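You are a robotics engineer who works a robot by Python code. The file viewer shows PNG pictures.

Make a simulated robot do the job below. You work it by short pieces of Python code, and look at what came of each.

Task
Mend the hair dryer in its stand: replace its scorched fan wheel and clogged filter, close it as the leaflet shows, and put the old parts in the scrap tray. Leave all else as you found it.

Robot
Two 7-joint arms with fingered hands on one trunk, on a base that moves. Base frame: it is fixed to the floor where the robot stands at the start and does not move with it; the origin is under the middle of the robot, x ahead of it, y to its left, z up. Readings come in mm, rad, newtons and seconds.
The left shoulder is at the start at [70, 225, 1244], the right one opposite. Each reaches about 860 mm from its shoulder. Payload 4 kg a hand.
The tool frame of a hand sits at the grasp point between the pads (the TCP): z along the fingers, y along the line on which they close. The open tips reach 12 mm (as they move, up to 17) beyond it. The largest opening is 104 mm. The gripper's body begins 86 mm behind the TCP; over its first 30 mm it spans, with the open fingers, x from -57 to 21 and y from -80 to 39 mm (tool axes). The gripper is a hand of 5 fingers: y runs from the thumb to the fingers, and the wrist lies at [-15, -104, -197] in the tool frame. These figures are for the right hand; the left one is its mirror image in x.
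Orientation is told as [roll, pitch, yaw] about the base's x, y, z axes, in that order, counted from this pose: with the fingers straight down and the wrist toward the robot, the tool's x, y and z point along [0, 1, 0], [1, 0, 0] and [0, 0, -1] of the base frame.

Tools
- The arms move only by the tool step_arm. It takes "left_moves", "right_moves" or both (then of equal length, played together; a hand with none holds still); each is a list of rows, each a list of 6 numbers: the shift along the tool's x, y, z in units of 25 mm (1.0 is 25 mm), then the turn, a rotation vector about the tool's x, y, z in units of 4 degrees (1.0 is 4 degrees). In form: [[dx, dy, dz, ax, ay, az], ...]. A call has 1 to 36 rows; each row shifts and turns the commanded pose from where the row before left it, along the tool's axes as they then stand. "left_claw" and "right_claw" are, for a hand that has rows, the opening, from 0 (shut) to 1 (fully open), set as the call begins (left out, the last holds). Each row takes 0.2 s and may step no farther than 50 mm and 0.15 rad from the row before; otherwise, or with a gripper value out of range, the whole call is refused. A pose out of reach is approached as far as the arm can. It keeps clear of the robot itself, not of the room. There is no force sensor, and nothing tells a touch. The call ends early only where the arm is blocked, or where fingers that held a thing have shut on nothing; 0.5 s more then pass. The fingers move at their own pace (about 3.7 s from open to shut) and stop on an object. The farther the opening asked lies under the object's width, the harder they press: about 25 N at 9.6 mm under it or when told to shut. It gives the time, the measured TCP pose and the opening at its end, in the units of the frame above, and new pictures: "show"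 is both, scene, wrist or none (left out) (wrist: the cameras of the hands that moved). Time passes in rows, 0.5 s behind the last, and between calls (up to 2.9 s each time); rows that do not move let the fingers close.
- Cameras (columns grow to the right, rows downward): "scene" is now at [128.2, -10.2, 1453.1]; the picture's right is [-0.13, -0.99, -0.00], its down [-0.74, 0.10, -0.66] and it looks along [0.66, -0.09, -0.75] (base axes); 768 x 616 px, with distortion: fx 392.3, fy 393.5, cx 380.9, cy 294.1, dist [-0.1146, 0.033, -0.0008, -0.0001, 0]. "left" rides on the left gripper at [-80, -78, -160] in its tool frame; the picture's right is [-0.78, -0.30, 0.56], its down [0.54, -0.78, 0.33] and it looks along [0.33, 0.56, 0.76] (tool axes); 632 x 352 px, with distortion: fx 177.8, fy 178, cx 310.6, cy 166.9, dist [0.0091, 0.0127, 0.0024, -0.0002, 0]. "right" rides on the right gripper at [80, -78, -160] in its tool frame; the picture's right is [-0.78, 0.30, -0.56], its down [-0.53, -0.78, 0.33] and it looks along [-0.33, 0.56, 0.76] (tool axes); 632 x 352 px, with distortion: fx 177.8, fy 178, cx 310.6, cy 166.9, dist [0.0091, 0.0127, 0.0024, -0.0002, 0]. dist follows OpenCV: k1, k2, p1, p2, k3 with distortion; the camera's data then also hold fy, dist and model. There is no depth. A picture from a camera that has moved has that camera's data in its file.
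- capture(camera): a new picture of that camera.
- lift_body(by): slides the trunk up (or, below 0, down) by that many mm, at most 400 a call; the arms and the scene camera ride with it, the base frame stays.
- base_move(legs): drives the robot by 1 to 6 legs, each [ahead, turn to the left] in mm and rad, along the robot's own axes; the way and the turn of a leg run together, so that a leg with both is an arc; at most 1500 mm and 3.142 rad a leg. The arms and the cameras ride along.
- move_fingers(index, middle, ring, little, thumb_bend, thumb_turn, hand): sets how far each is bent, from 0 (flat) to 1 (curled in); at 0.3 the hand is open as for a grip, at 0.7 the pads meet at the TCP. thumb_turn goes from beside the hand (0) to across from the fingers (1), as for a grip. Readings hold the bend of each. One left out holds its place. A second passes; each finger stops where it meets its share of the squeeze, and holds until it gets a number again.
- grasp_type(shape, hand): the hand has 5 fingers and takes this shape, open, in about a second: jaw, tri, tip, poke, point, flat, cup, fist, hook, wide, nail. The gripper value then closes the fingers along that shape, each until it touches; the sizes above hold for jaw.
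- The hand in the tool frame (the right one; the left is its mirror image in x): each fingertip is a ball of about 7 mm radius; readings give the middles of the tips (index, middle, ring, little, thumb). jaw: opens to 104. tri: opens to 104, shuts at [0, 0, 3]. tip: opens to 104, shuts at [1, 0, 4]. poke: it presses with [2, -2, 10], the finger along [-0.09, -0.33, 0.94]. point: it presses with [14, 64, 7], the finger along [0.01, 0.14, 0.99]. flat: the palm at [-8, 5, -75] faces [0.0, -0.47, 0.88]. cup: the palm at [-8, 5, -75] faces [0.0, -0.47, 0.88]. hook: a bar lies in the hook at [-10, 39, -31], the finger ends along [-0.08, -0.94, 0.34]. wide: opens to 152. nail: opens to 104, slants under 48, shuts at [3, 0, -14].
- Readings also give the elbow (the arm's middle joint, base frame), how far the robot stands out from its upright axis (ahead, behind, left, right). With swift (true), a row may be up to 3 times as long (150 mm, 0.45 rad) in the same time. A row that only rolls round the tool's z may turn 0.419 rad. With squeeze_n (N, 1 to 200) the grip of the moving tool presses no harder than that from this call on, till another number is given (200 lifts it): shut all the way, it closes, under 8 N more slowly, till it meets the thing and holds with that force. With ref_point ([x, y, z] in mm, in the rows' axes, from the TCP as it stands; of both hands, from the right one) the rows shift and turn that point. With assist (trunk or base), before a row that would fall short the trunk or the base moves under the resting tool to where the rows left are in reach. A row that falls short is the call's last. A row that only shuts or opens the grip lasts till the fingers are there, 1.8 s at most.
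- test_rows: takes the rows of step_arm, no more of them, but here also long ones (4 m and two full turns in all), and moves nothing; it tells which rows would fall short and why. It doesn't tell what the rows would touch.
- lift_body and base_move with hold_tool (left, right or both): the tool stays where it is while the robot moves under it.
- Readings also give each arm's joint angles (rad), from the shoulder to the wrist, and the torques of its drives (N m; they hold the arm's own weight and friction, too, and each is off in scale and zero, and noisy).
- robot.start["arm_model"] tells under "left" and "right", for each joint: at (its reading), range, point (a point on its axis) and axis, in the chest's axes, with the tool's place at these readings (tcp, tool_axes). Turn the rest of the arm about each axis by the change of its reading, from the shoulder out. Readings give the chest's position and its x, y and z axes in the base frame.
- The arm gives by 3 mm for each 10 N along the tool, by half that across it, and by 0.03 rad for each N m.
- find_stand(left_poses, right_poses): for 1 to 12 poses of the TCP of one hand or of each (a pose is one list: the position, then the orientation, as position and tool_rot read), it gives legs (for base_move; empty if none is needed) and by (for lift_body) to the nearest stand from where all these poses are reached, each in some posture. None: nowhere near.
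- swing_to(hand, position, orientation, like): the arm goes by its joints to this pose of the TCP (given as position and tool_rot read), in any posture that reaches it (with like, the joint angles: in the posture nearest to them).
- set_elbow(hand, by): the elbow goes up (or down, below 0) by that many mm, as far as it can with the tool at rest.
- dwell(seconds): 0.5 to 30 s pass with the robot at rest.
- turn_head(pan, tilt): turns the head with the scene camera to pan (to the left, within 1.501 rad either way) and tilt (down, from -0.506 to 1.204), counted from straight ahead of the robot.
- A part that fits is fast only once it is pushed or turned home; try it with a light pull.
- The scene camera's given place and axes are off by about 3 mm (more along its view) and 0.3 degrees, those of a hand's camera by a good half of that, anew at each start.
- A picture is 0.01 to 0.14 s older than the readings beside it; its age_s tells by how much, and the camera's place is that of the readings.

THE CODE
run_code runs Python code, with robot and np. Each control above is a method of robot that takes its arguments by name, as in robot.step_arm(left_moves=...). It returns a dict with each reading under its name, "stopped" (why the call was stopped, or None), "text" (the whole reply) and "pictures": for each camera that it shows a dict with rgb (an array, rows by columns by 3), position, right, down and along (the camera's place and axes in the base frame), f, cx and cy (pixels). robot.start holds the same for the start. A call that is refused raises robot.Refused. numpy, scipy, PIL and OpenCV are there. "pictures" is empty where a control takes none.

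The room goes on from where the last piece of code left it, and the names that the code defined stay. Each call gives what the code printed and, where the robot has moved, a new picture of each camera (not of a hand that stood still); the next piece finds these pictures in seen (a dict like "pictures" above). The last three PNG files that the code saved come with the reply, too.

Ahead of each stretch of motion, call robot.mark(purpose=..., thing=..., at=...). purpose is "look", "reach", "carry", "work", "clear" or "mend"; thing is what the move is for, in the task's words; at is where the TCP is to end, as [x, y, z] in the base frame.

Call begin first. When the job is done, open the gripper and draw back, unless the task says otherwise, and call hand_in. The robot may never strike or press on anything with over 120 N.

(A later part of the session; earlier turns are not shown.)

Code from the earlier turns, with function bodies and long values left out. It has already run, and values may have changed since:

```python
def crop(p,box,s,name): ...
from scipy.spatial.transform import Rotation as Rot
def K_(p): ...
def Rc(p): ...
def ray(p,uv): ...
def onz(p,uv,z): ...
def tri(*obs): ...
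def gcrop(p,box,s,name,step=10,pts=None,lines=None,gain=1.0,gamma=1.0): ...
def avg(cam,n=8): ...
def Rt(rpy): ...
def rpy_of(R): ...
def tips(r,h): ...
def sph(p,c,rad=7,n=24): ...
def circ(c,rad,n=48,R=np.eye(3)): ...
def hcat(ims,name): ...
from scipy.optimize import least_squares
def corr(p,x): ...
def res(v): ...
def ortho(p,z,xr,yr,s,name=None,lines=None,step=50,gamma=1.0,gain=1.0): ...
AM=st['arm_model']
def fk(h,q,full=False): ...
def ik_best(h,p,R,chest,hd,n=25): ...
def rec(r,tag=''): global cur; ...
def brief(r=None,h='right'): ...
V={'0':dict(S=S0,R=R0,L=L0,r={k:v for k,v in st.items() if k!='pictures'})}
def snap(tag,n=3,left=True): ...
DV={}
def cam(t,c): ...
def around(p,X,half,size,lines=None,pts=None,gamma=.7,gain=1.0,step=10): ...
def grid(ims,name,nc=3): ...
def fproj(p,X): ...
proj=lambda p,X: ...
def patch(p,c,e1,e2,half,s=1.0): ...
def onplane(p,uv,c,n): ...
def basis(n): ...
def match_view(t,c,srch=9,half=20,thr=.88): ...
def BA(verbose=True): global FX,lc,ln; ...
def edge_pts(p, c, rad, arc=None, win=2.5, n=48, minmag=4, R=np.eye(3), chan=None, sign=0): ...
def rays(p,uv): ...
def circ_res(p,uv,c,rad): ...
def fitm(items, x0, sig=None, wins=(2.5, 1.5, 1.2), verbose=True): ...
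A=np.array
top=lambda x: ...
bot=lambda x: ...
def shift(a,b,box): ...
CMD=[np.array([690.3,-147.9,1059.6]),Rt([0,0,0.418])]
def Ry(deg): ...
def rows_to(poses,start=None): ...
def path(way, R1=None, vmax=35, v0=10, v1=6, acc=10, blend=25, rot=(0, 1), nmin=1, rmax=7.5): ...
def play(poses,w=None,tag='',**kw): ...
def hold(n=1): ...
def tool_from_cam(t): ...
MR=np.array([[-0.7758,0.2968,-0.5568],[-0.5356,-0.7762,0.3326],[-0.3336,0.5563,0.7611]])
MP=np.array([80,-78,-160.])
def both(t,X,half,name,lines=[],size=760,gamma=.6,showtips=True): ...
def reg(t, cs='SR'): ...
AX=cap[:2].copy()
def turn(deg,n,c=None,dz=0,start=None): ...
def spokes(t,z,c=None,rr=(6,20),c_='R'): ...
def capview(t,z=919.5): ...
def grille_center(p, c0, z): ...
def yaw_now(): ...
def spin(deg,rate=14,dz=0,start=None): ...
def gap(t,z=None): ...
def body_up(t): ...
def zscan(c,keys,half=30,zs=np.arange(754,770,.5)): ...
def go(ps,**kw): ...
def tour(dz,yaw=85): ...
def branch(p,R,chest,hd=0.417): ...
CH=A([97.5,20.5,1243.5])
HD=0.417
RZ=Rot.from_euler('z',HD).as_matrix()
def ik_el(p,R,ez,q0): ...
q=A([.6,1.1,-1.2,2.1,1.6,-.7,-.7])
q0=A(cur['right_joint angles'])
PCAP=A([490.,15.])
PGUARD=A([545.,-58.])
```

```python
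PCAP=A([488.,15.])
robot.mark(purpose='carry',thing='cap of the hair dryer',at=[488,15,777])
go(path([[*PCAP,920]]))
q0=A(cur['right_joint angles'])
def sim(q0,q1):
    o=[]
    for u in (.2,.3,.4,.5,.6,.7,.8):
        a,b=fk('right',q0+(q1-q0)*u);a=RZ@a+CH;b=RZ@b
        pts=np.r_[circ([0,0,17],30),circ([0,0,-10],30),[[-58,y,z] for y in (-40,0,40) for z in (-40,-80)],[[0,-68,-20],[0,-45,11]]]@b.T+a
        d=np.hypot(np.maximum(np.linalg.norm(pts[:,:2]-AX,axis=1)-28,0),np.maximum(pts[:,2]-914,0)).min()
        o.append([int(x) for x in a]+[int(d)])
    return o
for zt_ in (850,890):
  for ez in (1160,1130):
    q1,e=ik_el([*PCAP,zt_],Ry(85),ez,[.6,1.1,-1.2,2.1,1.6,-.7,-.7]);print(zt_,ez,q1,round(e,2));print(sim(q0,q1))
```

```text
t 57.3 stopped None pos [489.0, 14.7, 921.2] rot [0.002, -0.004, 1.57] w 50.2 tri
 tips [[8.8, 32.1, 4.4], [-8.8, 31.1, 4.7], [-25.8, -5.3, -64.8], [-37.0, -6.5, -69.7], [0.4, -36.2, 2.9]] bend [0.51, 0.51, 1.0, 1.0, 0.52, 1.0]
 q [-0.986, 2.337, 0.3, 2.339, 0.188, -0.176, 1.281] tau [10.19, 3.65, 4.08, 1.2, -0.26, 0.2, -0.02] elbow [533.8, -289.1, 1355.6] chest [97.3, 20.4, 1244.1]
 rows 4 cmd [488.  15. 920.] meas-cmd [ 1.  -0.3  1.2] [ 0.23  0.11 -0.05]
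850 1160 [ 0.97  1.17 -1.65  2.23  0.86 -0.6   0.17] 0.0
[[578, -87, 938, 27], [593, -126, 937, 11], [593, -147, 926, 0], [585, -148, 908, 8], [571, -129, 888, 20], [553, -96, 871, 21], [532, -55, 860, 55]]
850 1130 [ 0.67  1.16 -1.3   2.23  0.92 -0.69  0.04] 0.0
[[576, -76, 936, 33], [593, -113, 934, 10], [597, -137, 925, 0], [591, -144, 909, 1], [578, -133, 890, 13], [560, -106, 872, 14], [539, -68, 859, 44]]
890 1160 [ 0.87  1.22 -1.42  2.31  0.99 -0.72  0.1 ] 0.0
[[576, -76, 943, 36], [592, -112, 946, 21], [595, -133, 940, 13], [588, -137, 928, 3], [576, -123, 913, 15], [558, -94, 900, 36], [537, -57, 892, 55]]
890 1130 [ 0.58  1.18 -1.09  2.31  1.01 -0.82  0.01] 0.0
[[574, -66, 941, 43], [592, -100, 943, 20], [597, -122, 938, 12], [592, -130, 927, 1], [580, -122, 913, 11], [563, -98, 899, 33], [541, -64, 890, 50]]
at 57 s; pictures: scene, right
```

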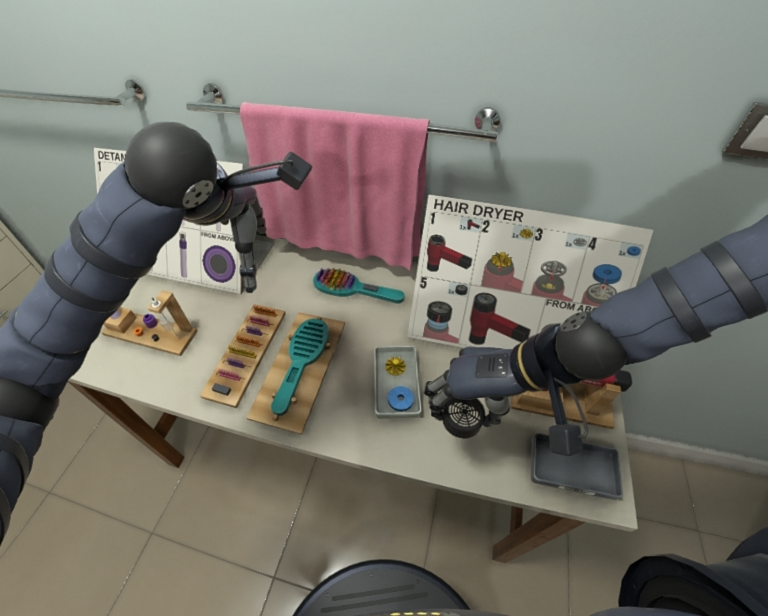

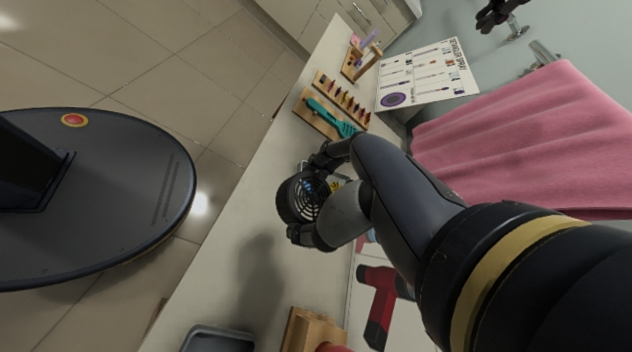

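```python
print(robot.test_rows(right_moves=rows_to([(CMD[0]-[0,0,22],CMD[1])]))['text'])
z0=cur['chest position'][2]
rec(robot.lift_body(by=-125));brief()
CMD[0]=CMD[0]+[0,0,-125];CH=CH+[0,0,-125]
snap('21',left=False);reg('21')
print(tool_from_cam('21')[0],CMD[0])
p=cam('21','S');T=A(cur['right_position'])
x=fitm([(p,top,(100,260),None),(p,bot,(-60,60),None),(cam('21','R'),bot,(-70,40),None)],[T[0],T[1],T[2]+7.5,29.6,T[2]-16.5],sig=[5,5,5,.1,5])
both('21',[*PCAP,790],70,'a.png',[circ(*top(x)),circ(*bot(x))])
```

```text
every row is in reach
right fingertips at the last pose, as now bent (base frame): [[479.0, 47.0, 895.0], [497.0, 47.0, 895.0], [514.0, 10.0, 964.0], [525.0, 9.0, 969.0], [488.0, -21.0, 896.0]]
t 59.4 stopped None pos [487.5, 14.7, 797.2] rot [0.0, -0.004, 1.57] w 50.7 tri
 tips [[8.8, 32.1, 4.4], [-8.8, 31.1, 4.7], [-25.8, -5.3, -64.8], [-37.0, -6.5, -69.7], [1.7, -35.6, 2.7]] bend [0.51, 0.51, 1.0, 1.0, 0.51, 0.99]
 q [-0.983, 2.346, 0.291, 2.34, 0.134, -0.175, 1.339] tau [9.76, 3.59, 4.66, 0.92, -0.27, 0.01, -0.02] elbow [535.6, -282.9, 1235.3] chest [97.3, 20.8, 1119.5]
21 S 32 [ 0.1  -0.02  0.14 -0.01  0.01 -0.02] 2.5
21 R few 0
[488.42  14.61 797.36] [488.  15. 795.]
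[487.48  11.77 802.55  29.59 785.82] [(19, 0.16), (6, 0.68), (15, 0.08)]
at 59 s; pictures: scene, right, left, a.png
```

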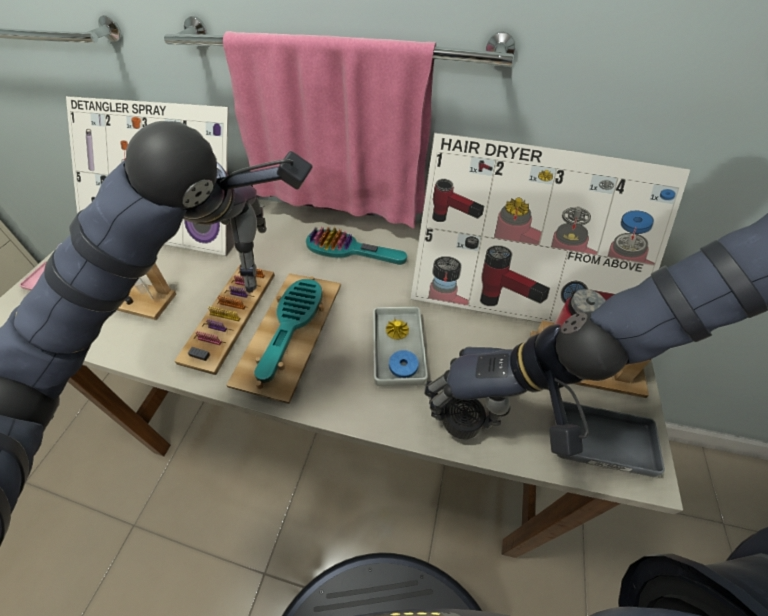

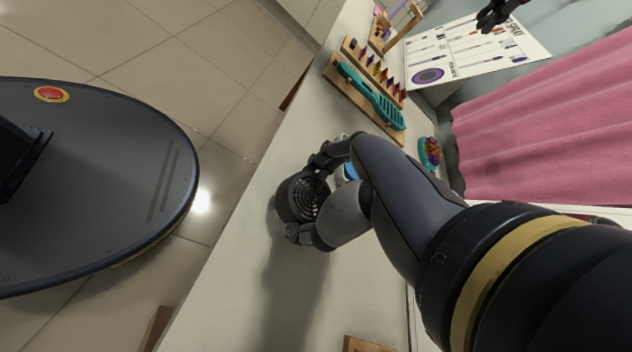

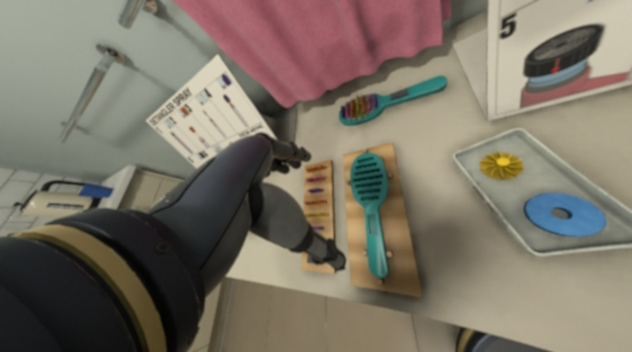

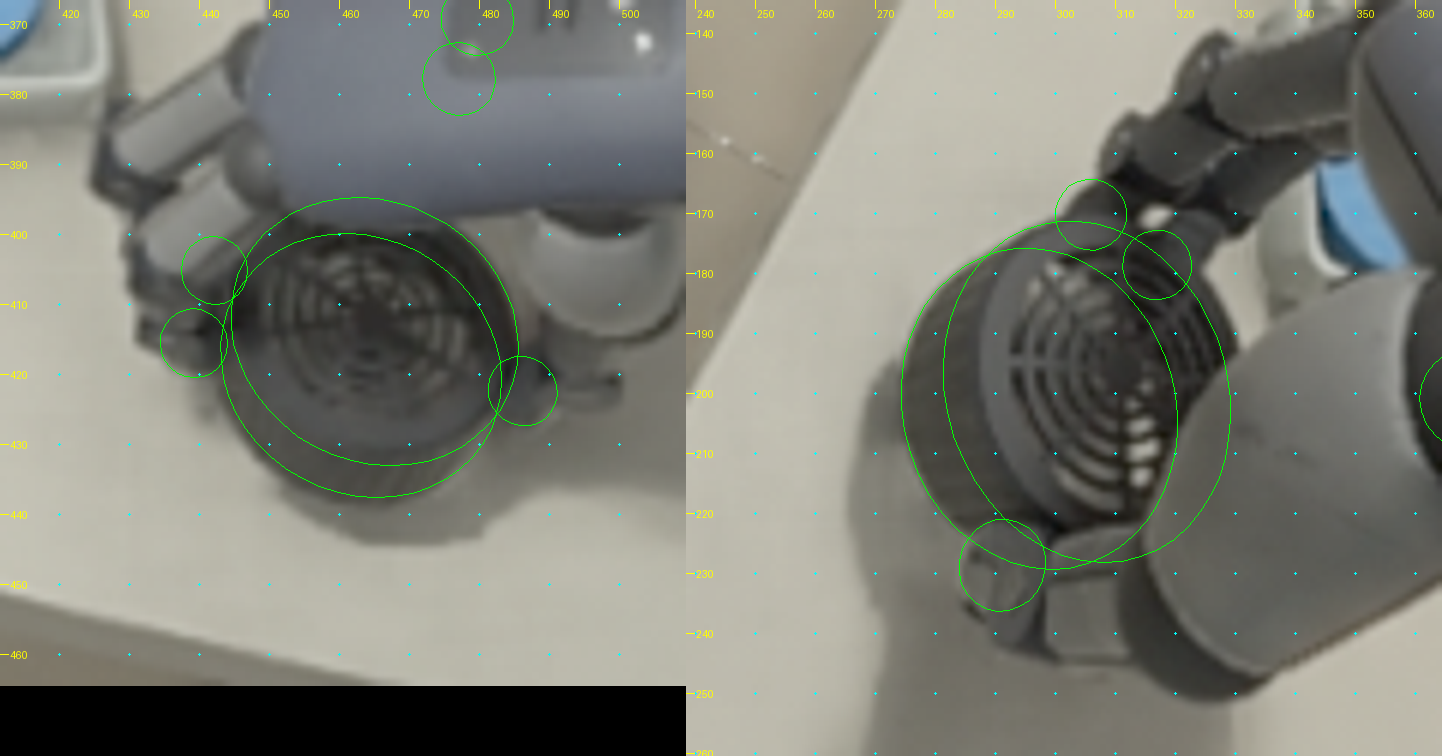

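```python
CMD[0]=A([488.3,14.7,796.8])
go(path([[488.3,14.7,775.7]],vmax=8,v1=3,acc=2))
snap('22',left=False)
robot.mark(purpose='reach',thing='clogged filter',at=[651,-130,912])
go(hold(1)+path([[490,13,850],[590,-75,958],[651.2,-130.2,955],[651.2,-130.2,934]],Ry(85),blend=[45,50,20]),w=68)
snap('23',left=False);reg('22','S');reg('23')
items=[(cam('23','R'),top,(-80,80),None),(cam('23','R'),top,(100,260),None),(cam('20','R'),top,(-70,70),[-1,-1,-1]),(cam('23','S'),top,(-80,80),None),(cam('23','S'),top,(100,260),None),(cam('21','S'),top,(100,260),None)]
of=fitm(items,[651.4,-130.3,912,24.3],wins=(1.5,1.2,1))
both('23',[*AX,915],60,'a.png',[circ(*top(of))])
around(cam('23','S'),A([*PCAP,775]),50,600,lines=[circ([*PCAP,760],29.5),circ([*PCAP,784],29.5)]).save('b.png')
```

```text
t 60.5 stopped None pos [487.4, 15.3, 776.4] rot [0.002, -0.004, 1.57] w 50.8 tri
 tips [[8.8, 32.1, 4.4], [-8.8, 31.1, 4.7], [-25.8, -5.3, -64.8], [-37.0, -6.5, -69.7], [0.9, -35.6, 2.6]] bend [0.51, 0.51, 1.0, 1.0, 0.49, 1.0]
 q [-1.082, 2.327, 0.337, 2.306, 0.103, -0.202, 1.321] tau [8.67, 4.11, 3.8, 0.83, -0.26, -0.08, -0.1] elbow [543.4, -286.0, 1209.6] chest [97.5, 20.8, 1119.6]
 rows 4 cmd [488.3  14.7 775.7] meas-cmd [-0.9  0.6  0.7] [ 0.23  0.11 -0.05]
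t 64.4 stopped None pos [651.4, -129.6, 932.8] rot [0.0, 0.001, 1.482] w 69.9 tri
 tips [[9.0, 41.2, 3.6], [-8.8, 41.0, 4.1], [-25.1, -7.2, -55.3], [-35.6, -8.9, -62.2], [0.5, -42.2, 3.3]] bend [0.43, 0.44, 0.95, 0.96, 0.43, 0.99]
 q [-0.328, 2.274, -0.19, 1.871, -0.098, 0.684, 1.587] tau [8.36, 9.75, 5.06, -3.04, 0.51, -0.12, 0.0] elbow [434.5, -353.1, 1313.6] chest [97.3, 21.1, 1119.2]
 rows 13 cmd [ 651.2 -130.2  934. ] meas-cmd [ 0.2  0.6 -1.2] [-0.06  0.01 -0.09]
22 S 32 [ 0.1  -0.01  0.18 -0.01  0.01 -0.02] 2.1
23 S 27 [ 0.07 -0.02  0.1  -0.01  0.01 -0.  ] 1.5
23 R 13 [ 0.08 -0.4  -0.36  0.02  0.04 -0.02] 1.3
[ 652.36 -130.87  912.06   24.27] [(21, 0.11), (20, 0.1), (19, 0.25), (19, 0.34), (19, 0.18), (17, 0.3)]
at 64 s; pictures: scene, right, a.png, b.png
```

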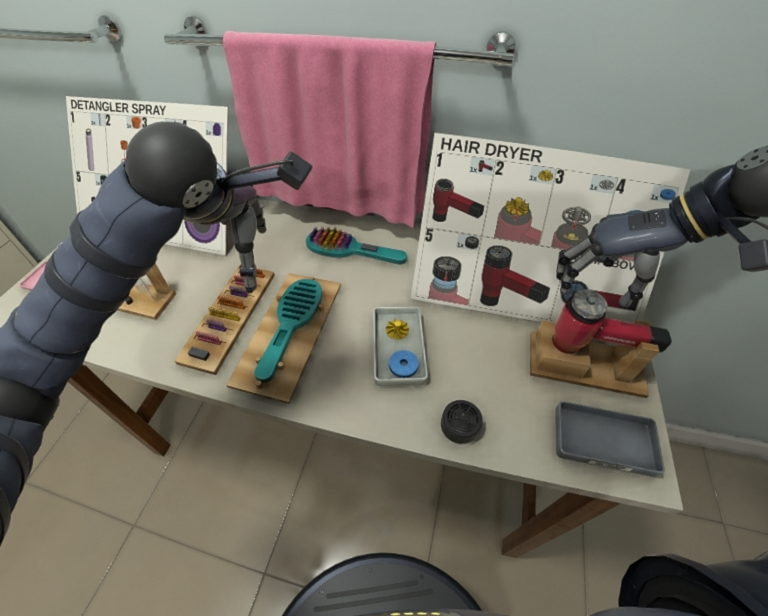

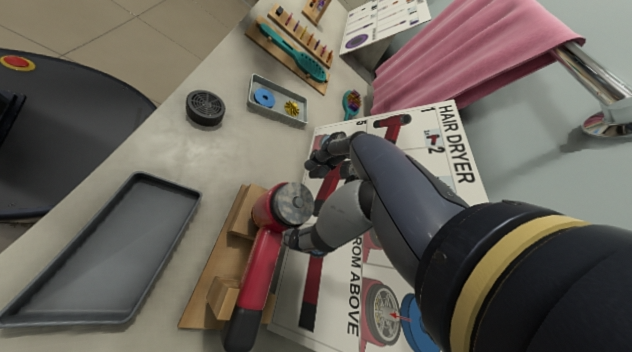

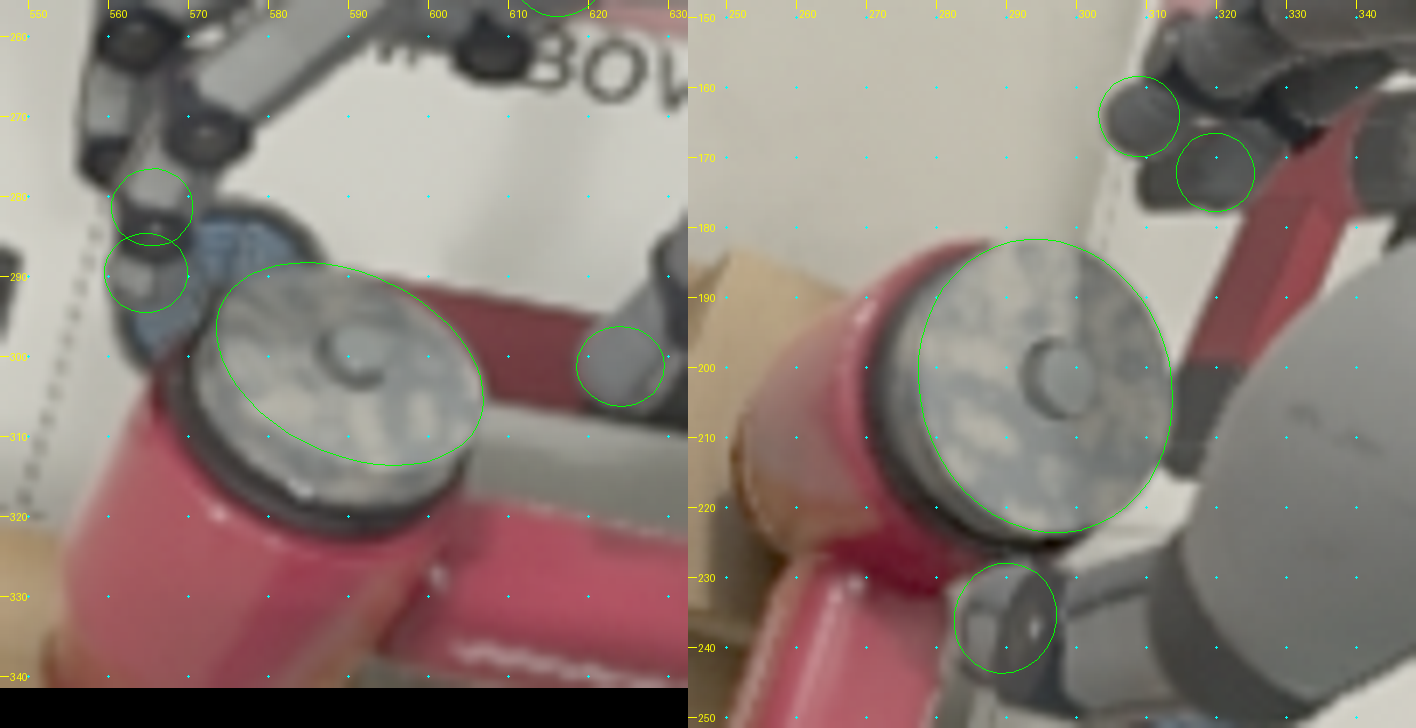

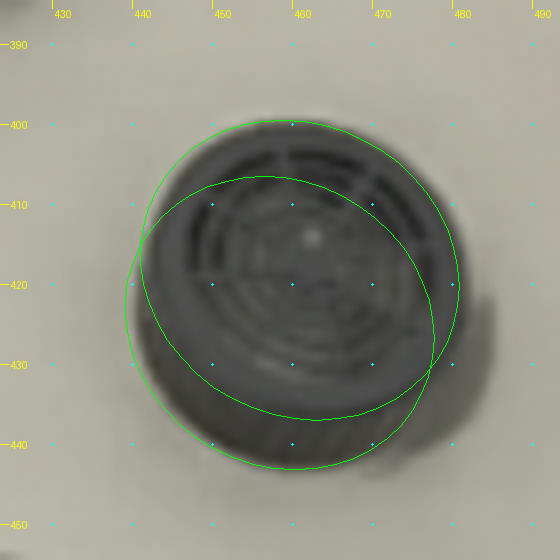

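```python
go(path([[652.0,-130.6,913]],vmax=9,v1=4,acc=3))
robot.mark(purpose='carry',thing='clogged filter',at=[518,-220,775])
play(hold(1),w=0,squeeze_n=8)
snap('24',left=False);reg('24')
assert 36<cur['right_width']<50
go(path([CMD[0]+[0,0,28]],vmax=9,v0=4,acc=2))
snap('25',left=False);reg('25')
both('24',[*AX,915],60,'a.png',[circ(*top(of))]);both('25',[*AX,915],60,'b.png',[])
```

```text
t 65.3 stopped None pos [651.5, -129.4, 911.8] rot [0.004, -0.002, 1.487] w 69.9 tri
 tips [[9.0, 41.2, 3.6], [-8.8, 41.0, 4.1], [-25.1, -7.2, -55.3], [-35.6, -8.9, -62.2], [0.5, -42.2, 3.3]] bend [0.43, 0.44, 0.95, 0.96, 0.43, 0.99]
 q [-0.386, 2.244, -0.173, 1.868, -0.106, 0.648, 1.56] tau [9.23, 10.1, 5.26, -2.56, 0.36, -0.15, -0.01] elbow [443.4, -353.5, 1299.7] chest [97.7, 20.8, 1119.1]
 rows 3 cmd [ 652.  -130.6  913. ] meas-cmd [-0.5  1.2 -1.2] [0.13 0.22 0.2 ]
t 67.8 stopped None pos [650.9, -130.7, 912.8] rot [0.002, -0.003, 1.485] w 41.0 tri
 tips [[9.3, 27.1, 4.5], [-9.1, 26.8, 3.7], [-24.9, -5.5, -64.0], [-37.0, -6.4, -69.1], [-0.1, -30.5, 3.0]] bend [0.55, 0.55, 1.0, 1.0, 0.54, 1.0]
 q [-0.38, 2.241, -0.176, 1.869, -0.106, 0.646, 1.56] tau [8.12, 9.74, 3.43, -2.18, -0.11, 0.01, -0.03] elbow [443.3, -357.5, 1299.8] chest [97.6, 21.3, 1119.2]
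 rows 1 cmd [ 652.  -130.6  913. ] meas-cmd [-1.1 -0.1 -0.2] [0.18 0.1  0.08]
24 S 28 [ 0.15 -0.04  0.15 -0.01  0.   -0.01] 1.9
24 R 13 [-0.53  0.33 -0.29 -0.06 -0.02 -0.01] 2.0
t 69.2 stopped None pos [651.1, -131.5, 940.2] rot [0.002, -0.002, 1.487] w 40.8 tri
 tips [[9.3, 27.1, 4.5], [-9.1, 26.8, 3.7], [-25.7, -5.4, -64.9], [-37.1, -3.9, -70.1], [-0.1, -30.5, 3.0]] bend [0.55, 0.55, 1.0, 1.0, 0.54, 1.0]
 q [-0.309, 2.281, -0.199, 1.868, -0.093, 0.702, 1.588] tau [8.76, 10.76, 4.75, -3.26, 0.46, -0.02, 0.09] elbow [430.1, -352.6, 1314.6] chest [97.7, 20.9, 1119.1]
 rows 5 cmd [ 652.  -130.6  941. ] meas-cmd [-0.9 -0.9 -0.8] [0.12 0.1  0.2 ]
25 S 27 [ 0.06 -0.01  0.09 -0.01  0.01 -0.  ] 1.2
25 R 14 [-0.25 -0.85  0.22  0.08 -0.04 -0.08] 2.7
at 69 s; pictures: scene, right, a.png, b.png
```

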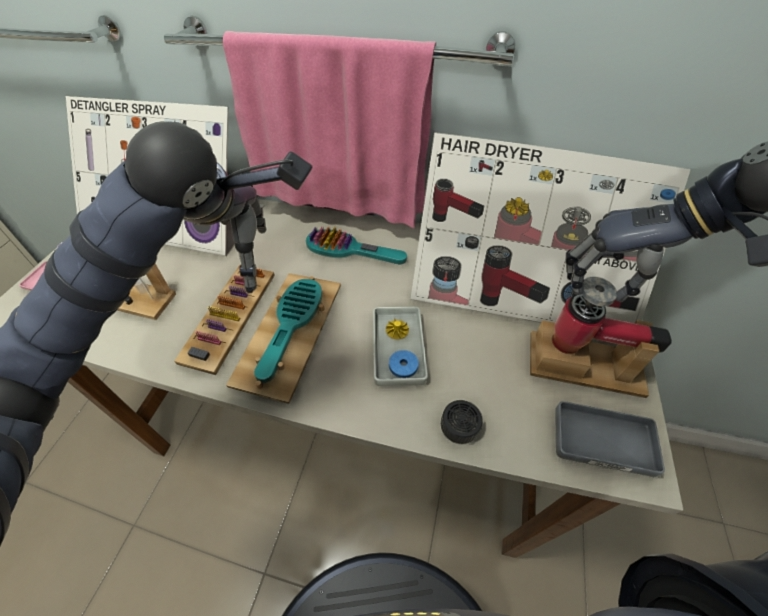

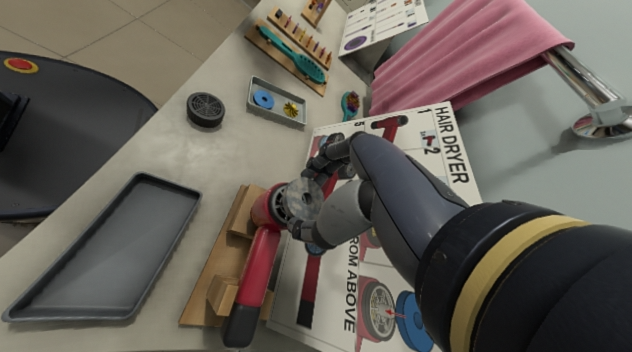

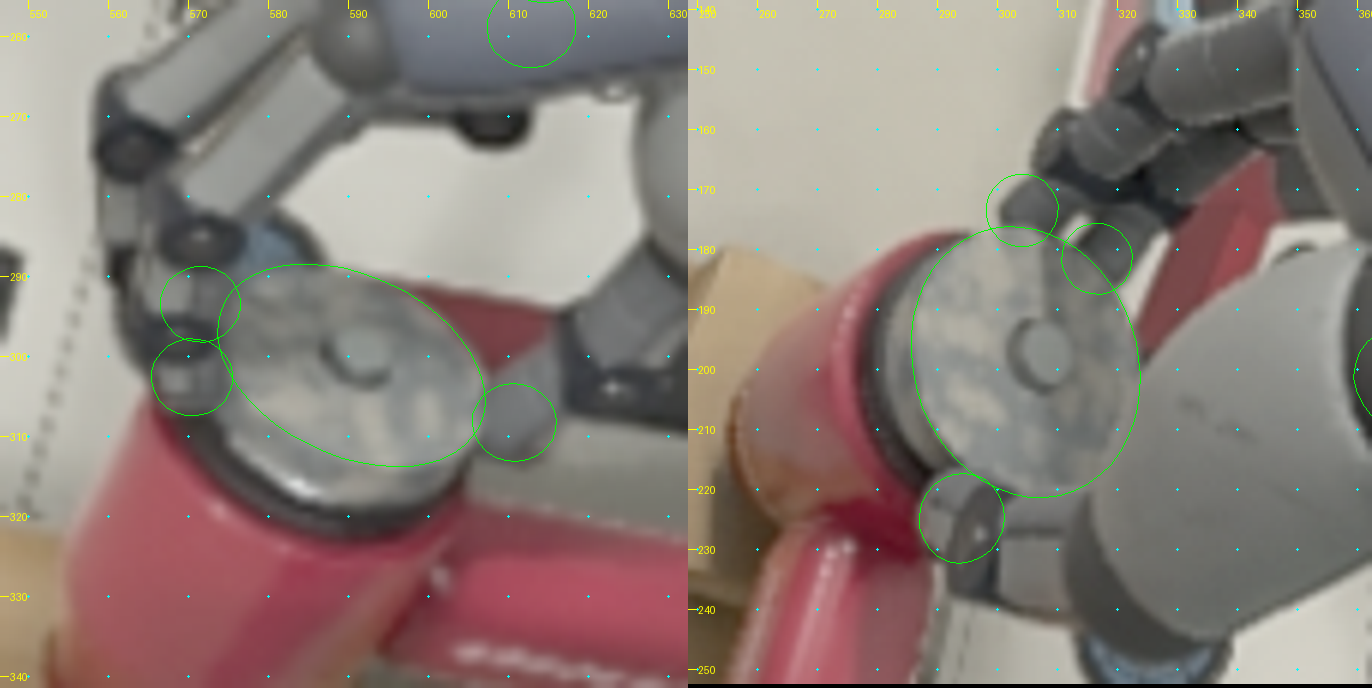

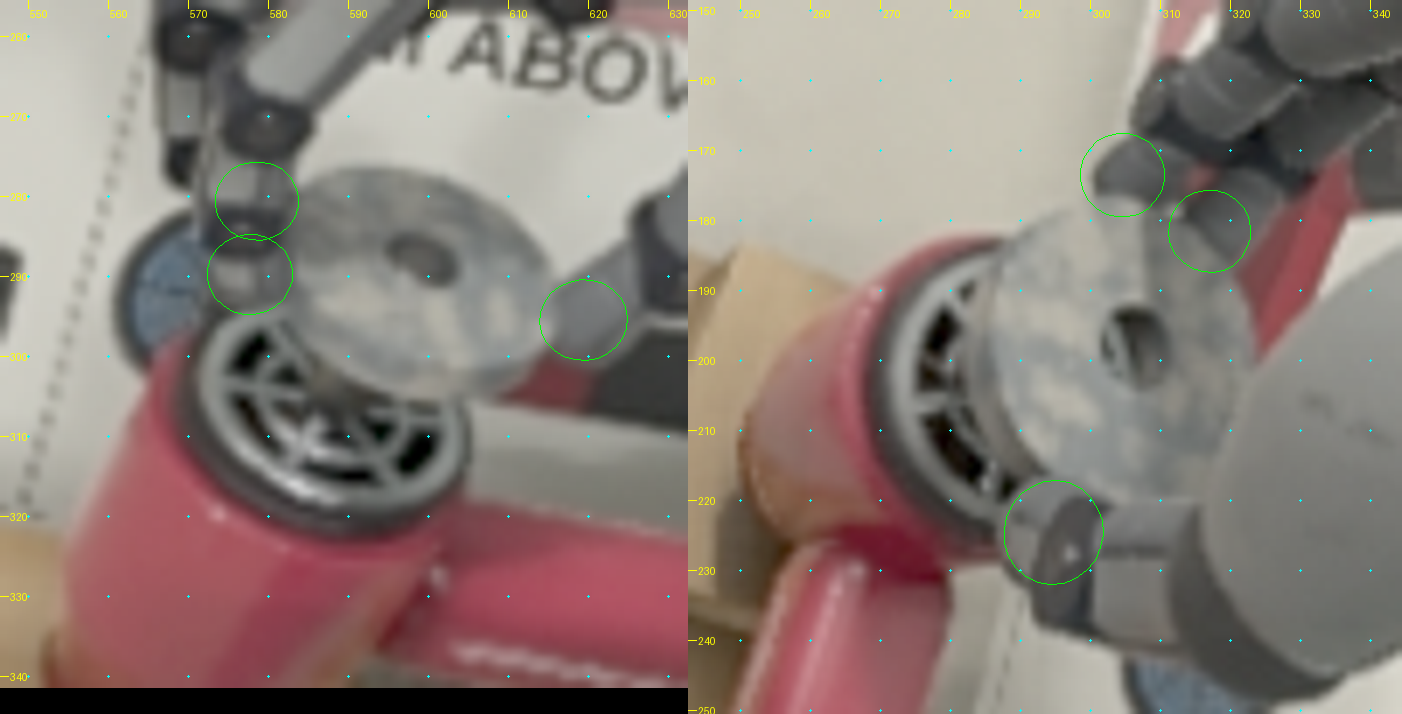

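```python
PS1=A([518.,-219.]);PS2=A([517.,-162.])
go(path([[*PS1,945],[*PS1,775.5]],blend=75,v1=4,acc=8))
snap('26',left=False);reg('26')
robot.mark(purpose='clear',thing='clogged filter',at=[520,-215,850])
go(hold(1)+path([[520,-215,850]],v1=12),w=57)
robot.mark(purpose='reach',thing='guard over the fan wheel',at=[652,-131,913])
rec(robot.grasp_type(shape='tip',hand='right'));brief()
go(path([[535,-205,950],[651.8,-130.6,958],[651.8,-130.6,938]],blend=[55,20],vmax=28),w=26)
snap('27',left=False);reg('27')
both('27',[*AX,920],55,'a.png',[])
both('26',[*AX,900],45,'b.png',[],showtips=False)
```

```text
t 71.9 stopped None pos [515.9, -217.9, 776.6] rot [0.002, -0.002, 1.487] w 41.2 tri
 tips [[8.6, 25.6, 4.3], [-9.1, 26.8, 3.7], [-25.7, -5.4, -64.9], [-37.1, -3.9, -70.1], [0.2, -30.1, 3.1]] bend [0.55, 0.55, 1.0, 1.0, 0.54, 1.0]
 q [0.037, 1.951, -0.944, 2.114, -0.3, 0.394, 1.22] tau [2.49, 11.79, 2.42, -0.3, -0.03, -0.15, -0.11] elbow [386.9, -442.3, 1222.9] chest [96.9, 21.3, 1119.3]
 rows 12 cmd [ 518.  -219.   775.5] meas-cmd [-2.1  1.1  1.1] [0.12 0.1  0.2 ]
26 S 34 [ 0.11 -0.01  0.09 -0.01  0.01 -0.01] 1.6
26 R 11 [ 0.16  0.04  0.9   0.02 -0.07  0.07] 4.3
t 74.2 stopped None pos [517.7, -215.3, 848.0] rot [0.002, -0.002, 1.487] w 55.6 tri
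 tips [[9.1, 35.3, 4.0], [-8.9, 36.0, 4.1], [-24.9, -7.2, -55.1], [-35.7, -7.8, -62.0], [0.8, -34.9, 3.0]] bend [0.49, 0.48, 0.95, 0.96, 0.5, 1.0]
 q [0.14, 2.157, -0.922, 2.204, -0.209, 0.504, 1.267] tau [3.26, 12.61, 3.98, -0.66, 0.38, 0.23, 0.02] elbow [355.9, -422.4, 1287.1] chest [97.8, 20.8, 1119.1]
 rows 5 cmd [ 520. -215.  850.] meas-cmd [-2.3 -0.3 -2. ] [0.12 0.1  0.2 ]
t 75.1 stopped None pos [517.8, -215.6, 848.0] rot [0.002, -0.002, 1.485] w 102.5 tip
 tips [[1.7, 56.9, 2.7], [-8.9, -3.9, -44.7], [-24.9, -7.2, -55.1], [-35.7, -7.8, -62.0], [-0.1, -58.9, 1.5]] bend [0.31, 0.92, 0.95, 0.96, 0.33, 0.97]
 q [0.14, 2.155, -0.923, 2.204, -0.209, 0.506, 1.267] tau [2.52, 11.76, 4.16, -0.44, 0.27, 0.12, 0.03] elbow [355.9, -422.4, 1287.1] chest [97.7, 20.9, 1119.2]
t 77.7 stopped None pos [650.6, -130.8, 934.3] rot [0.002, -0.002, 1.487] w 27.8 tip
 tips [[-0.2, 20.3, 4.3], [-8.7, -4.4, -46.5], [-24.9, -7.2, -55.1], [-35.7, -7.8, -62.0], [0.0, -21.3, 2.5]] bend [0.6, 0.93, 0.95, 0.96, 0.59, 1.0]
 q [-0.316, 2.274, -0.195, 1.869, -0.098, 0.696, 1.588] tau [8.89, 10.02, 4.62, -2.46, 0.4, -0.19, -0.03] elbow [433.6, -353.6, 1313.4] chest [98.6, 20.3, 1117.3]
 rows 10 cmd [ 651.8 -130.6  938. ] meas-cmd [-1.2 -0.2 -3.7] [0.12 0.1  0.2 ]
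27 S 27 [ 0.07 -0.    0.09 -0.01  0.01 -0.  ] 1.4
27 R 16 [-0.35  0.44  0.74 -0.02 -0.07  0.07] 2.8
at 78 s; pictures: scene, right, a.png, b.png
```

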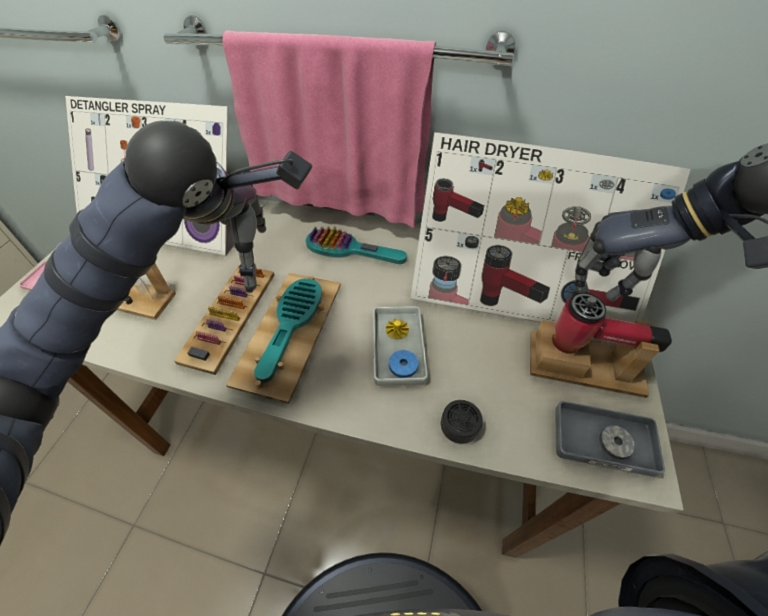

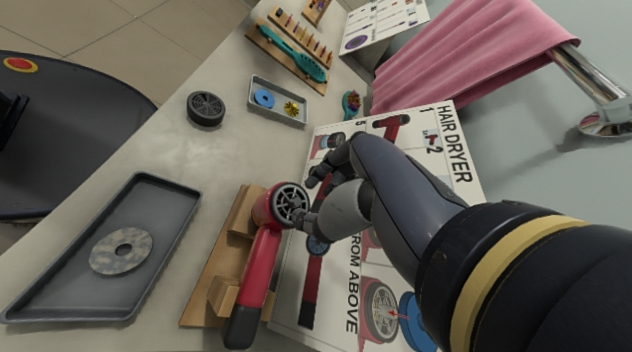

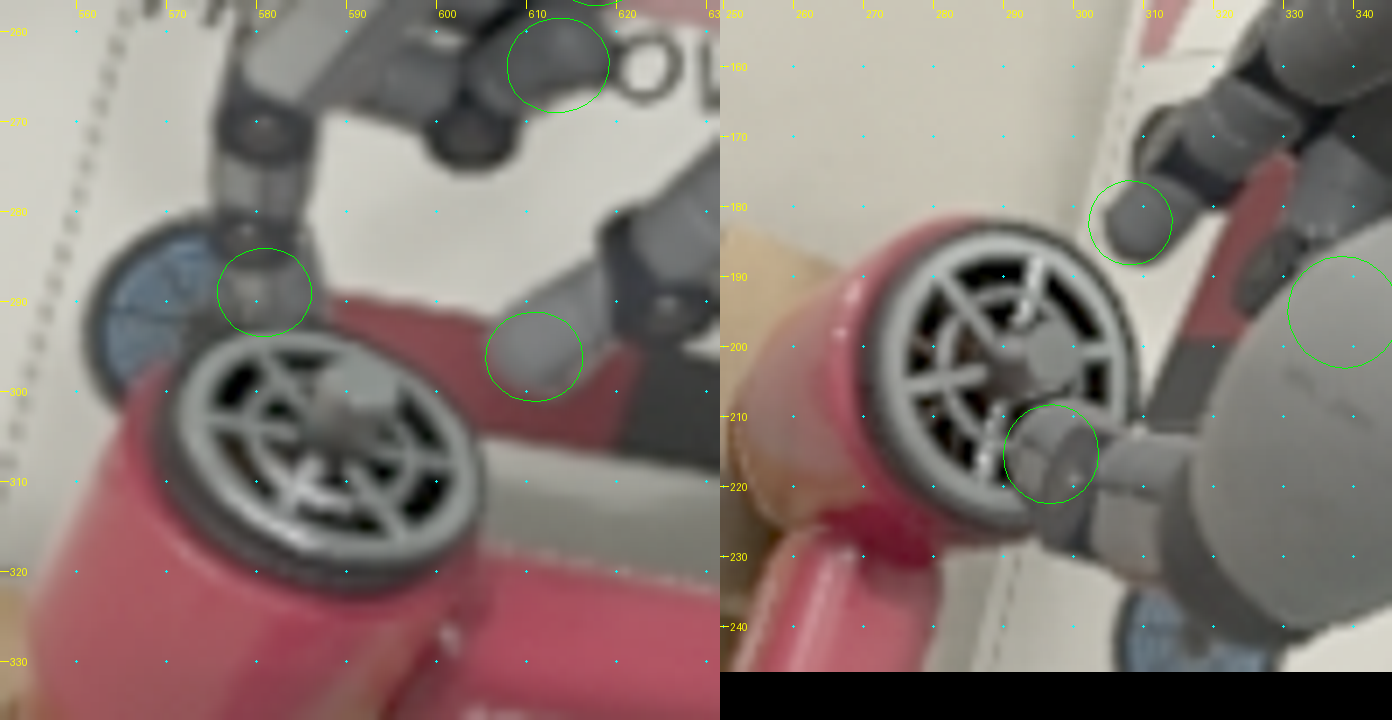

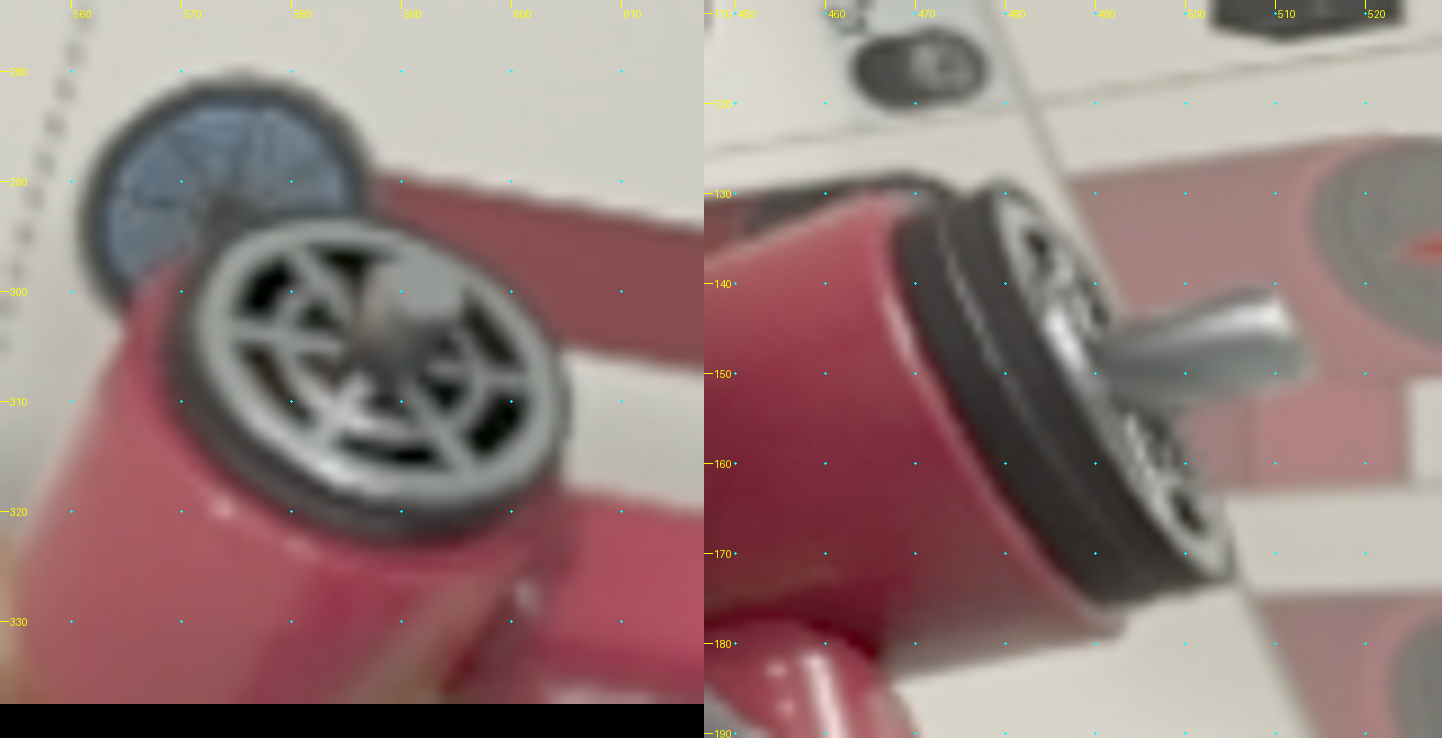

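```python
def est(t):
    p=corr(V[t]['R'],DV.get((t,'R'),np.zeros(6)));U,_,Vt=np.linalg.svd(Rc(p).T@MR);R=U@Vt;a=p['position']-R@MP
    r=V[t]['r'];w=.75 if (t,'R') in DV else .5
    R2=Rt(r['right_tool_rot']);Rm=Rot.from_rotvec(Rot.from_matrix(R2@R.T).as_rotvec()*(1-w)).as_matrix()@R
    return w*a+(1-w)*A(r['right_position']),Rm
for t in ('2','3','11','12','13','16','18','19','23','24','25','26','27'): print(t,est(t)[0],est(t)[0]-V[t]['r']['cmd'][0],A(V[t]['r']['right_position'])-est(t)[0],np.degrees(rpy_of(est(t)[1])))
vs=[('26','S'),('27','S'),('27','R')]
gr=fitm([(cam(*k),top,None,[-1,-1,-1]) for k in vs]+[(cam('26','R'),top,(-70,70),[-1,-1,-1]),(cam('25','R'),top,(-70,70),[-1,-1,-1])],[652,-130.8,903,23.5],wins=(1.5,1.2,1))
nk=fitm([(cam(*k),top,(95,265),[1,1,1]) for k in vs]+[(cam('26','R'),top,(90,270),[1,1,1])],[652,-130.8,902.5,25.7],wins=(1.5,1.2,1))
po=fitm([(cam(*k),top,None,[-1,-1,-1]) for k in vs+[('23','R'),('24','R')]]+[(cam('26','R'),top,(100,260),[1,-1,0])],[652,-130.8,916.5,5.2],wins=(1.5,1.2,1))
ls=[circ(*top(x)) for x in (gr,nk,po)]
both('27',[*AX,915],45,'a.png',ls);both('26',[*AX,900],45,'b.png',ls,showtips=False)
```

```text
2 [ 651.31 -130.61  942.06] [-0.09 -1.31  0.06] [-0.51  0.61 -0.06] [ 0.24 -0.04 80.04]
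3 [ 651.97 -129.7   909.04] [-0.02 -0.89  0.04] [-0.87  0.2   0.06] [ 0.22 -0.04 79.88]
11 [ 651.31 -129.57  910.81] [0.11 0.03 1.81] [-1.11  0.37  0.39] [  0.12   0.16 -15.37]
12 [ 651.79 -130.17  909.66] [ 0.59 -0.57  0.66] [-0.19  0.57 -0.86] [  0.1    0.14 -15.19]
13 [ 652.07 -130.41  911.81] [ 0.87 -0.81 -0.19] [-0.17  0.51  0.19] [ 0.07 -0.03 84.93]
16 [ 651.27 -130.99  916.84] [ 0.27 -1.19 -0.16] [-0.77  0.49 -0.24] [-0.04 -0.25 89.85]
18 [ 652.01 -130.35  920.99] [ 1.01 -0.55  0.99] [ 0.49  0.75 -0.49] [-0.11  0.2  90.01]
19 [ 651.42 -131.11  950.68] [ 1.22 -1.31  0.68] [-0.62  0.61  0.22] [-0.02  0.19 89.86]
23 [ 651.62 -130.    933.15] [ 0.42  0.2  -0.85] [-0.22  0.4  -0.35] [ 0.01 -0.01 84.97]
24 [ 651.91 -130.37  912.4 ] [-0.09  0.23 -0.6 ] [-1.01 -0.33  0.4 ] [ 0.13 -0.18 85.03]
25 [ 651.61 -131.57  940.06] [-0.39 -0.97 -0.94] [-0.51  0.07  0.14] [ 0.12 -0.09 85.03]
26 [ 516.35 -218.31  776.45] [-1.65  0.69  0.95] [-0.45  0.41  0.15] [ 0.13 -0.08 85.06]
27 [ 651.41 -131.29  935.69] [-0.39 -0.69 -2.31] [-0.81  0.49 -1.39] [ 0.13 -0.06 85.02]
[ 651.63 -131.39  902.05   23.78] [(48, 0.26), (46, 0.28), (44, 0.14), (18, 0.12), (18, 0.23)]
[ 652.35 -131.14  902.56   26.52] [(20, 0.24), (20, 0.29), (19, 0.12), (16, 0.18)]
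[ 652.52 -131.35  916.45    5.2 ] [(36, 0.62), (36, 0.61), (43, 0.28), (49, 0.22), (49, 0.19), (21, 0.07)]
at 78 s; pictures: a.png, b.png
```

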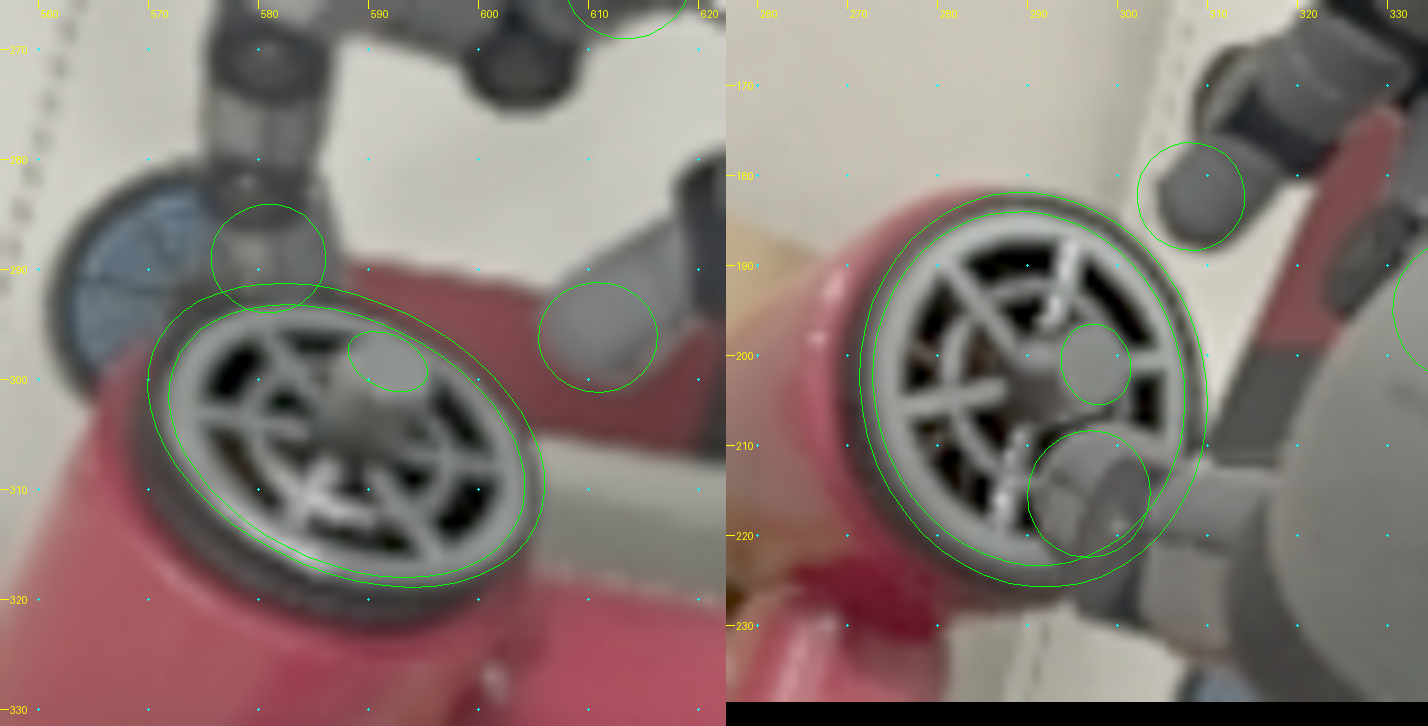

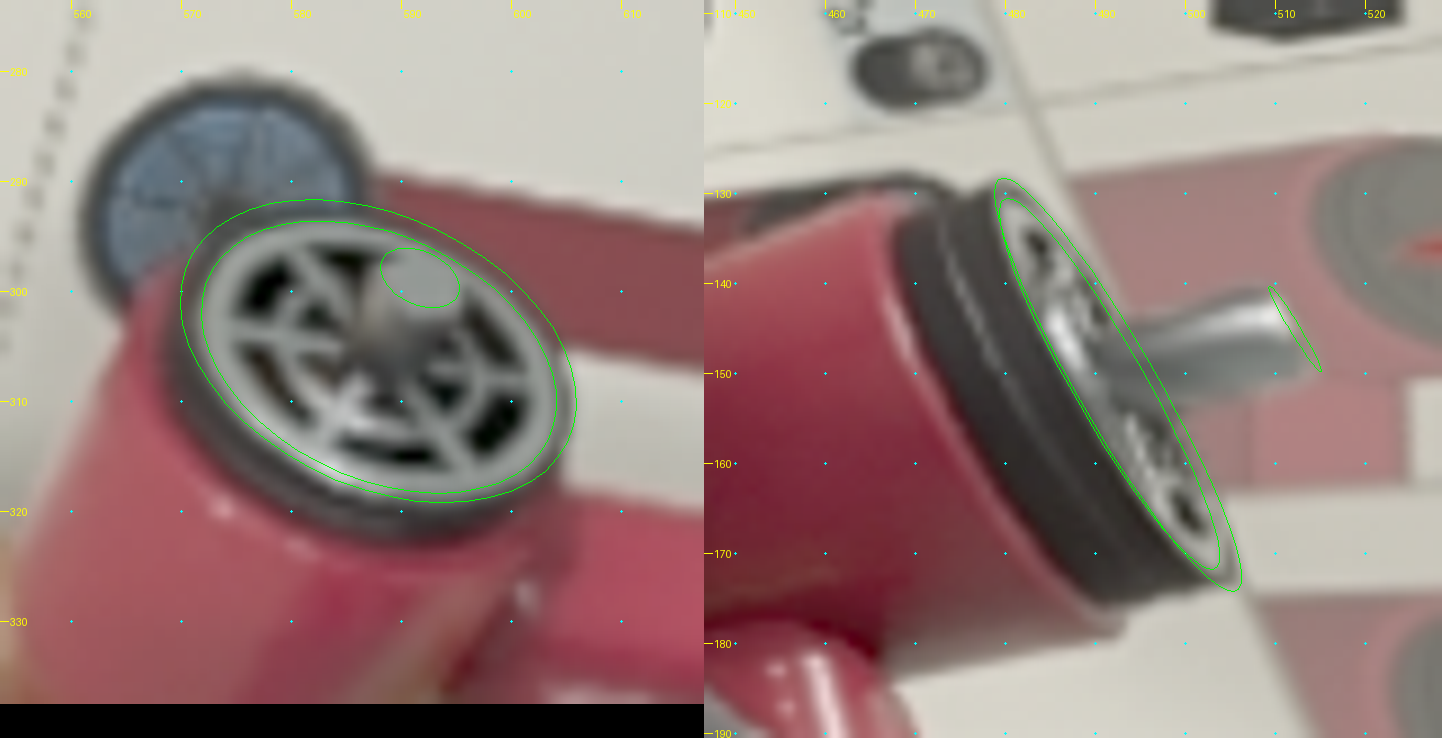

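```python
def sync(t):
    a,_=est(t);print('sync',a-CMD[0]);CMD[0]=a
def tipsE(t):
    a,R=est(t);return a+A(V[t]['r']['right_fingertips'])@R.T
def both(t,X,half,name,lines=[],size=760,gamma=.6,showtips=True,gain=1.0):
    ims=[]
    for c in 'SR':
        p=cam(t,c);ls=list(lines)+([sph(p,x) for x in tipsE(t)] if showtips else [])
        ims.append(around(p,np.array(X,float),half,size,lines=ls,gamma=gamma,gain=gain))
    hcat(ims,name)
AX=A([652.0,-131.2]);sync('27')
go(path([[652.2,-130.7,914.2]],vmax=7,v1=3,acc=2),w=19)
snap('28',left=False);reg('28');print(est('28')[0])
both('28',[*AX,912],40,'a.png',ls)
assert np.linalg.norm(est('28')[0]-CMD[0])<1.6
robot.mark(purpose='carry',thing='guard over the fan wheel',at=[545,-58,776])
play(hold(1),w=0,squeeze_n=9)
snap('29',left=False);reg('29')
both('29',[*AX,912],40,'b.png',ls)
assert 4<cur['right_width']<13
go(path([CMD[0]+[0,0,9]],vmax=3.5))
snap('30',left=False);reg('30')
both('30',[*AX,912],45,'c.png',ls)
```

```text
sync [-0.39 -0.69 -2.31]
t 78.9 stopped None pos [652.1, -131.1, 915.3] rot [0.002, -0.002, 1.485] w 20.1 tip
 tips [[1.4, 10.8, 1.1], [-8.8, -4.0, -50.2], [-25.6, -6.6, -58.0], [-36.2, -8.1, -64.0], [1.2, -12.1, 1.6]] bend [0.68, 0.95, 0.97, 0.98, 0.62, 1.0]
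 q [-0.372, 2.246, -0.18, 1.871, -0.106, 0.653, 1.566] tau [9.04, 10.38, 4.89, -2.68, 0.39, -0.06, 0.02] elbow [442.2, -354.8, 1302.3] chest [98.7, 20.3, 1117.3]
 rows 4 cmd [ 652.2 -130.7  914.2] meas-cmd [-0.1 -0.4  1.1] [0.12 0.1  0.08]
28 S 28 [ 0.12 -0.01  0.12 -0.01  0.01 -0.02] 2.0
28 R 13 [ 0.2  -0.26  0.52  0.03  0.02  0.05] 2.2
[ 651.97 -131.39  914.62]
t 80.4 stopped None pos [652.2, -130.9, 915.5] rot [0.002, -0.002, 1.485] w 6.6 tip
 tips [[0.3, 10.2, 4.2], [-8.4, -3.5, -51.9], [-25.6, -7.0, -61.4], [-36.1, -7.0, -66.7], [0.1, -11.1, 3.3]] bend [0.66, 0.96, 0.99, 1.0, 0.67, 1.0]
 q [-0.372, 2.246, -0.178, 1.869, -0.106, 0.654, 1.566] tau [9.0, 10.08, 4.8, -2.62, 0.33, -0.04, -0.01] elbow [442.2, -354.8, 1302.3] chest [98.6, 20.4, 1117.3]
 rows 1 cmd [ 652.2 -130.7  914.2] meas-cmd [ 0.  -0.2  1.3] [0.12 0.1  0.08]
29 S 29 [ 0.22  0.02  0.25 -0.    0.   -0.02] 3.1
29 R 14 [ 0.23 -0.33  0.59  0.03  0.03  0.07] 3.2
t 81.4 stopped None pos [651.7, -130.0, 923.7] rot [0.002, -0.002, 1.487] w 6.4 tip
 tips [[0.3, 10.2, 4.2], [-8.2, -1.4, -58.0], [-25.0, -5.1, -65.3], [-37.3, -6.0, -69.7], [0.6, -12.3, 2.8]] bend [0.67, 1.0, 1.0, 1.0, 0.67, 1.0]
 q [-0.349, 2.26, -0.185, 1.868, -0.103, 0.672, 1.576] tau [8.94, 10.91, 5.09, -2.77, 0.46, -0.02, 0.04] elbow [440.3, -354.9, 1305.4] chest [98.6, 20.3, 1117.3]
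 rows 3 cmd [ 652.2 -130.7  923.2] meas-cmd [-0.5  0.7  0.5] [0.12 0.1  0.2 ]
30 S 28 [ 0.19  0.06  0.24 -0.   -0.   -0.01] 3.4
30 R 14 [ 0.3  -0.51  0.9   0.02 -0.03 -0.01] 3.7
at 81 s; pictures: scene, right, a.png, b.png, c.png
```

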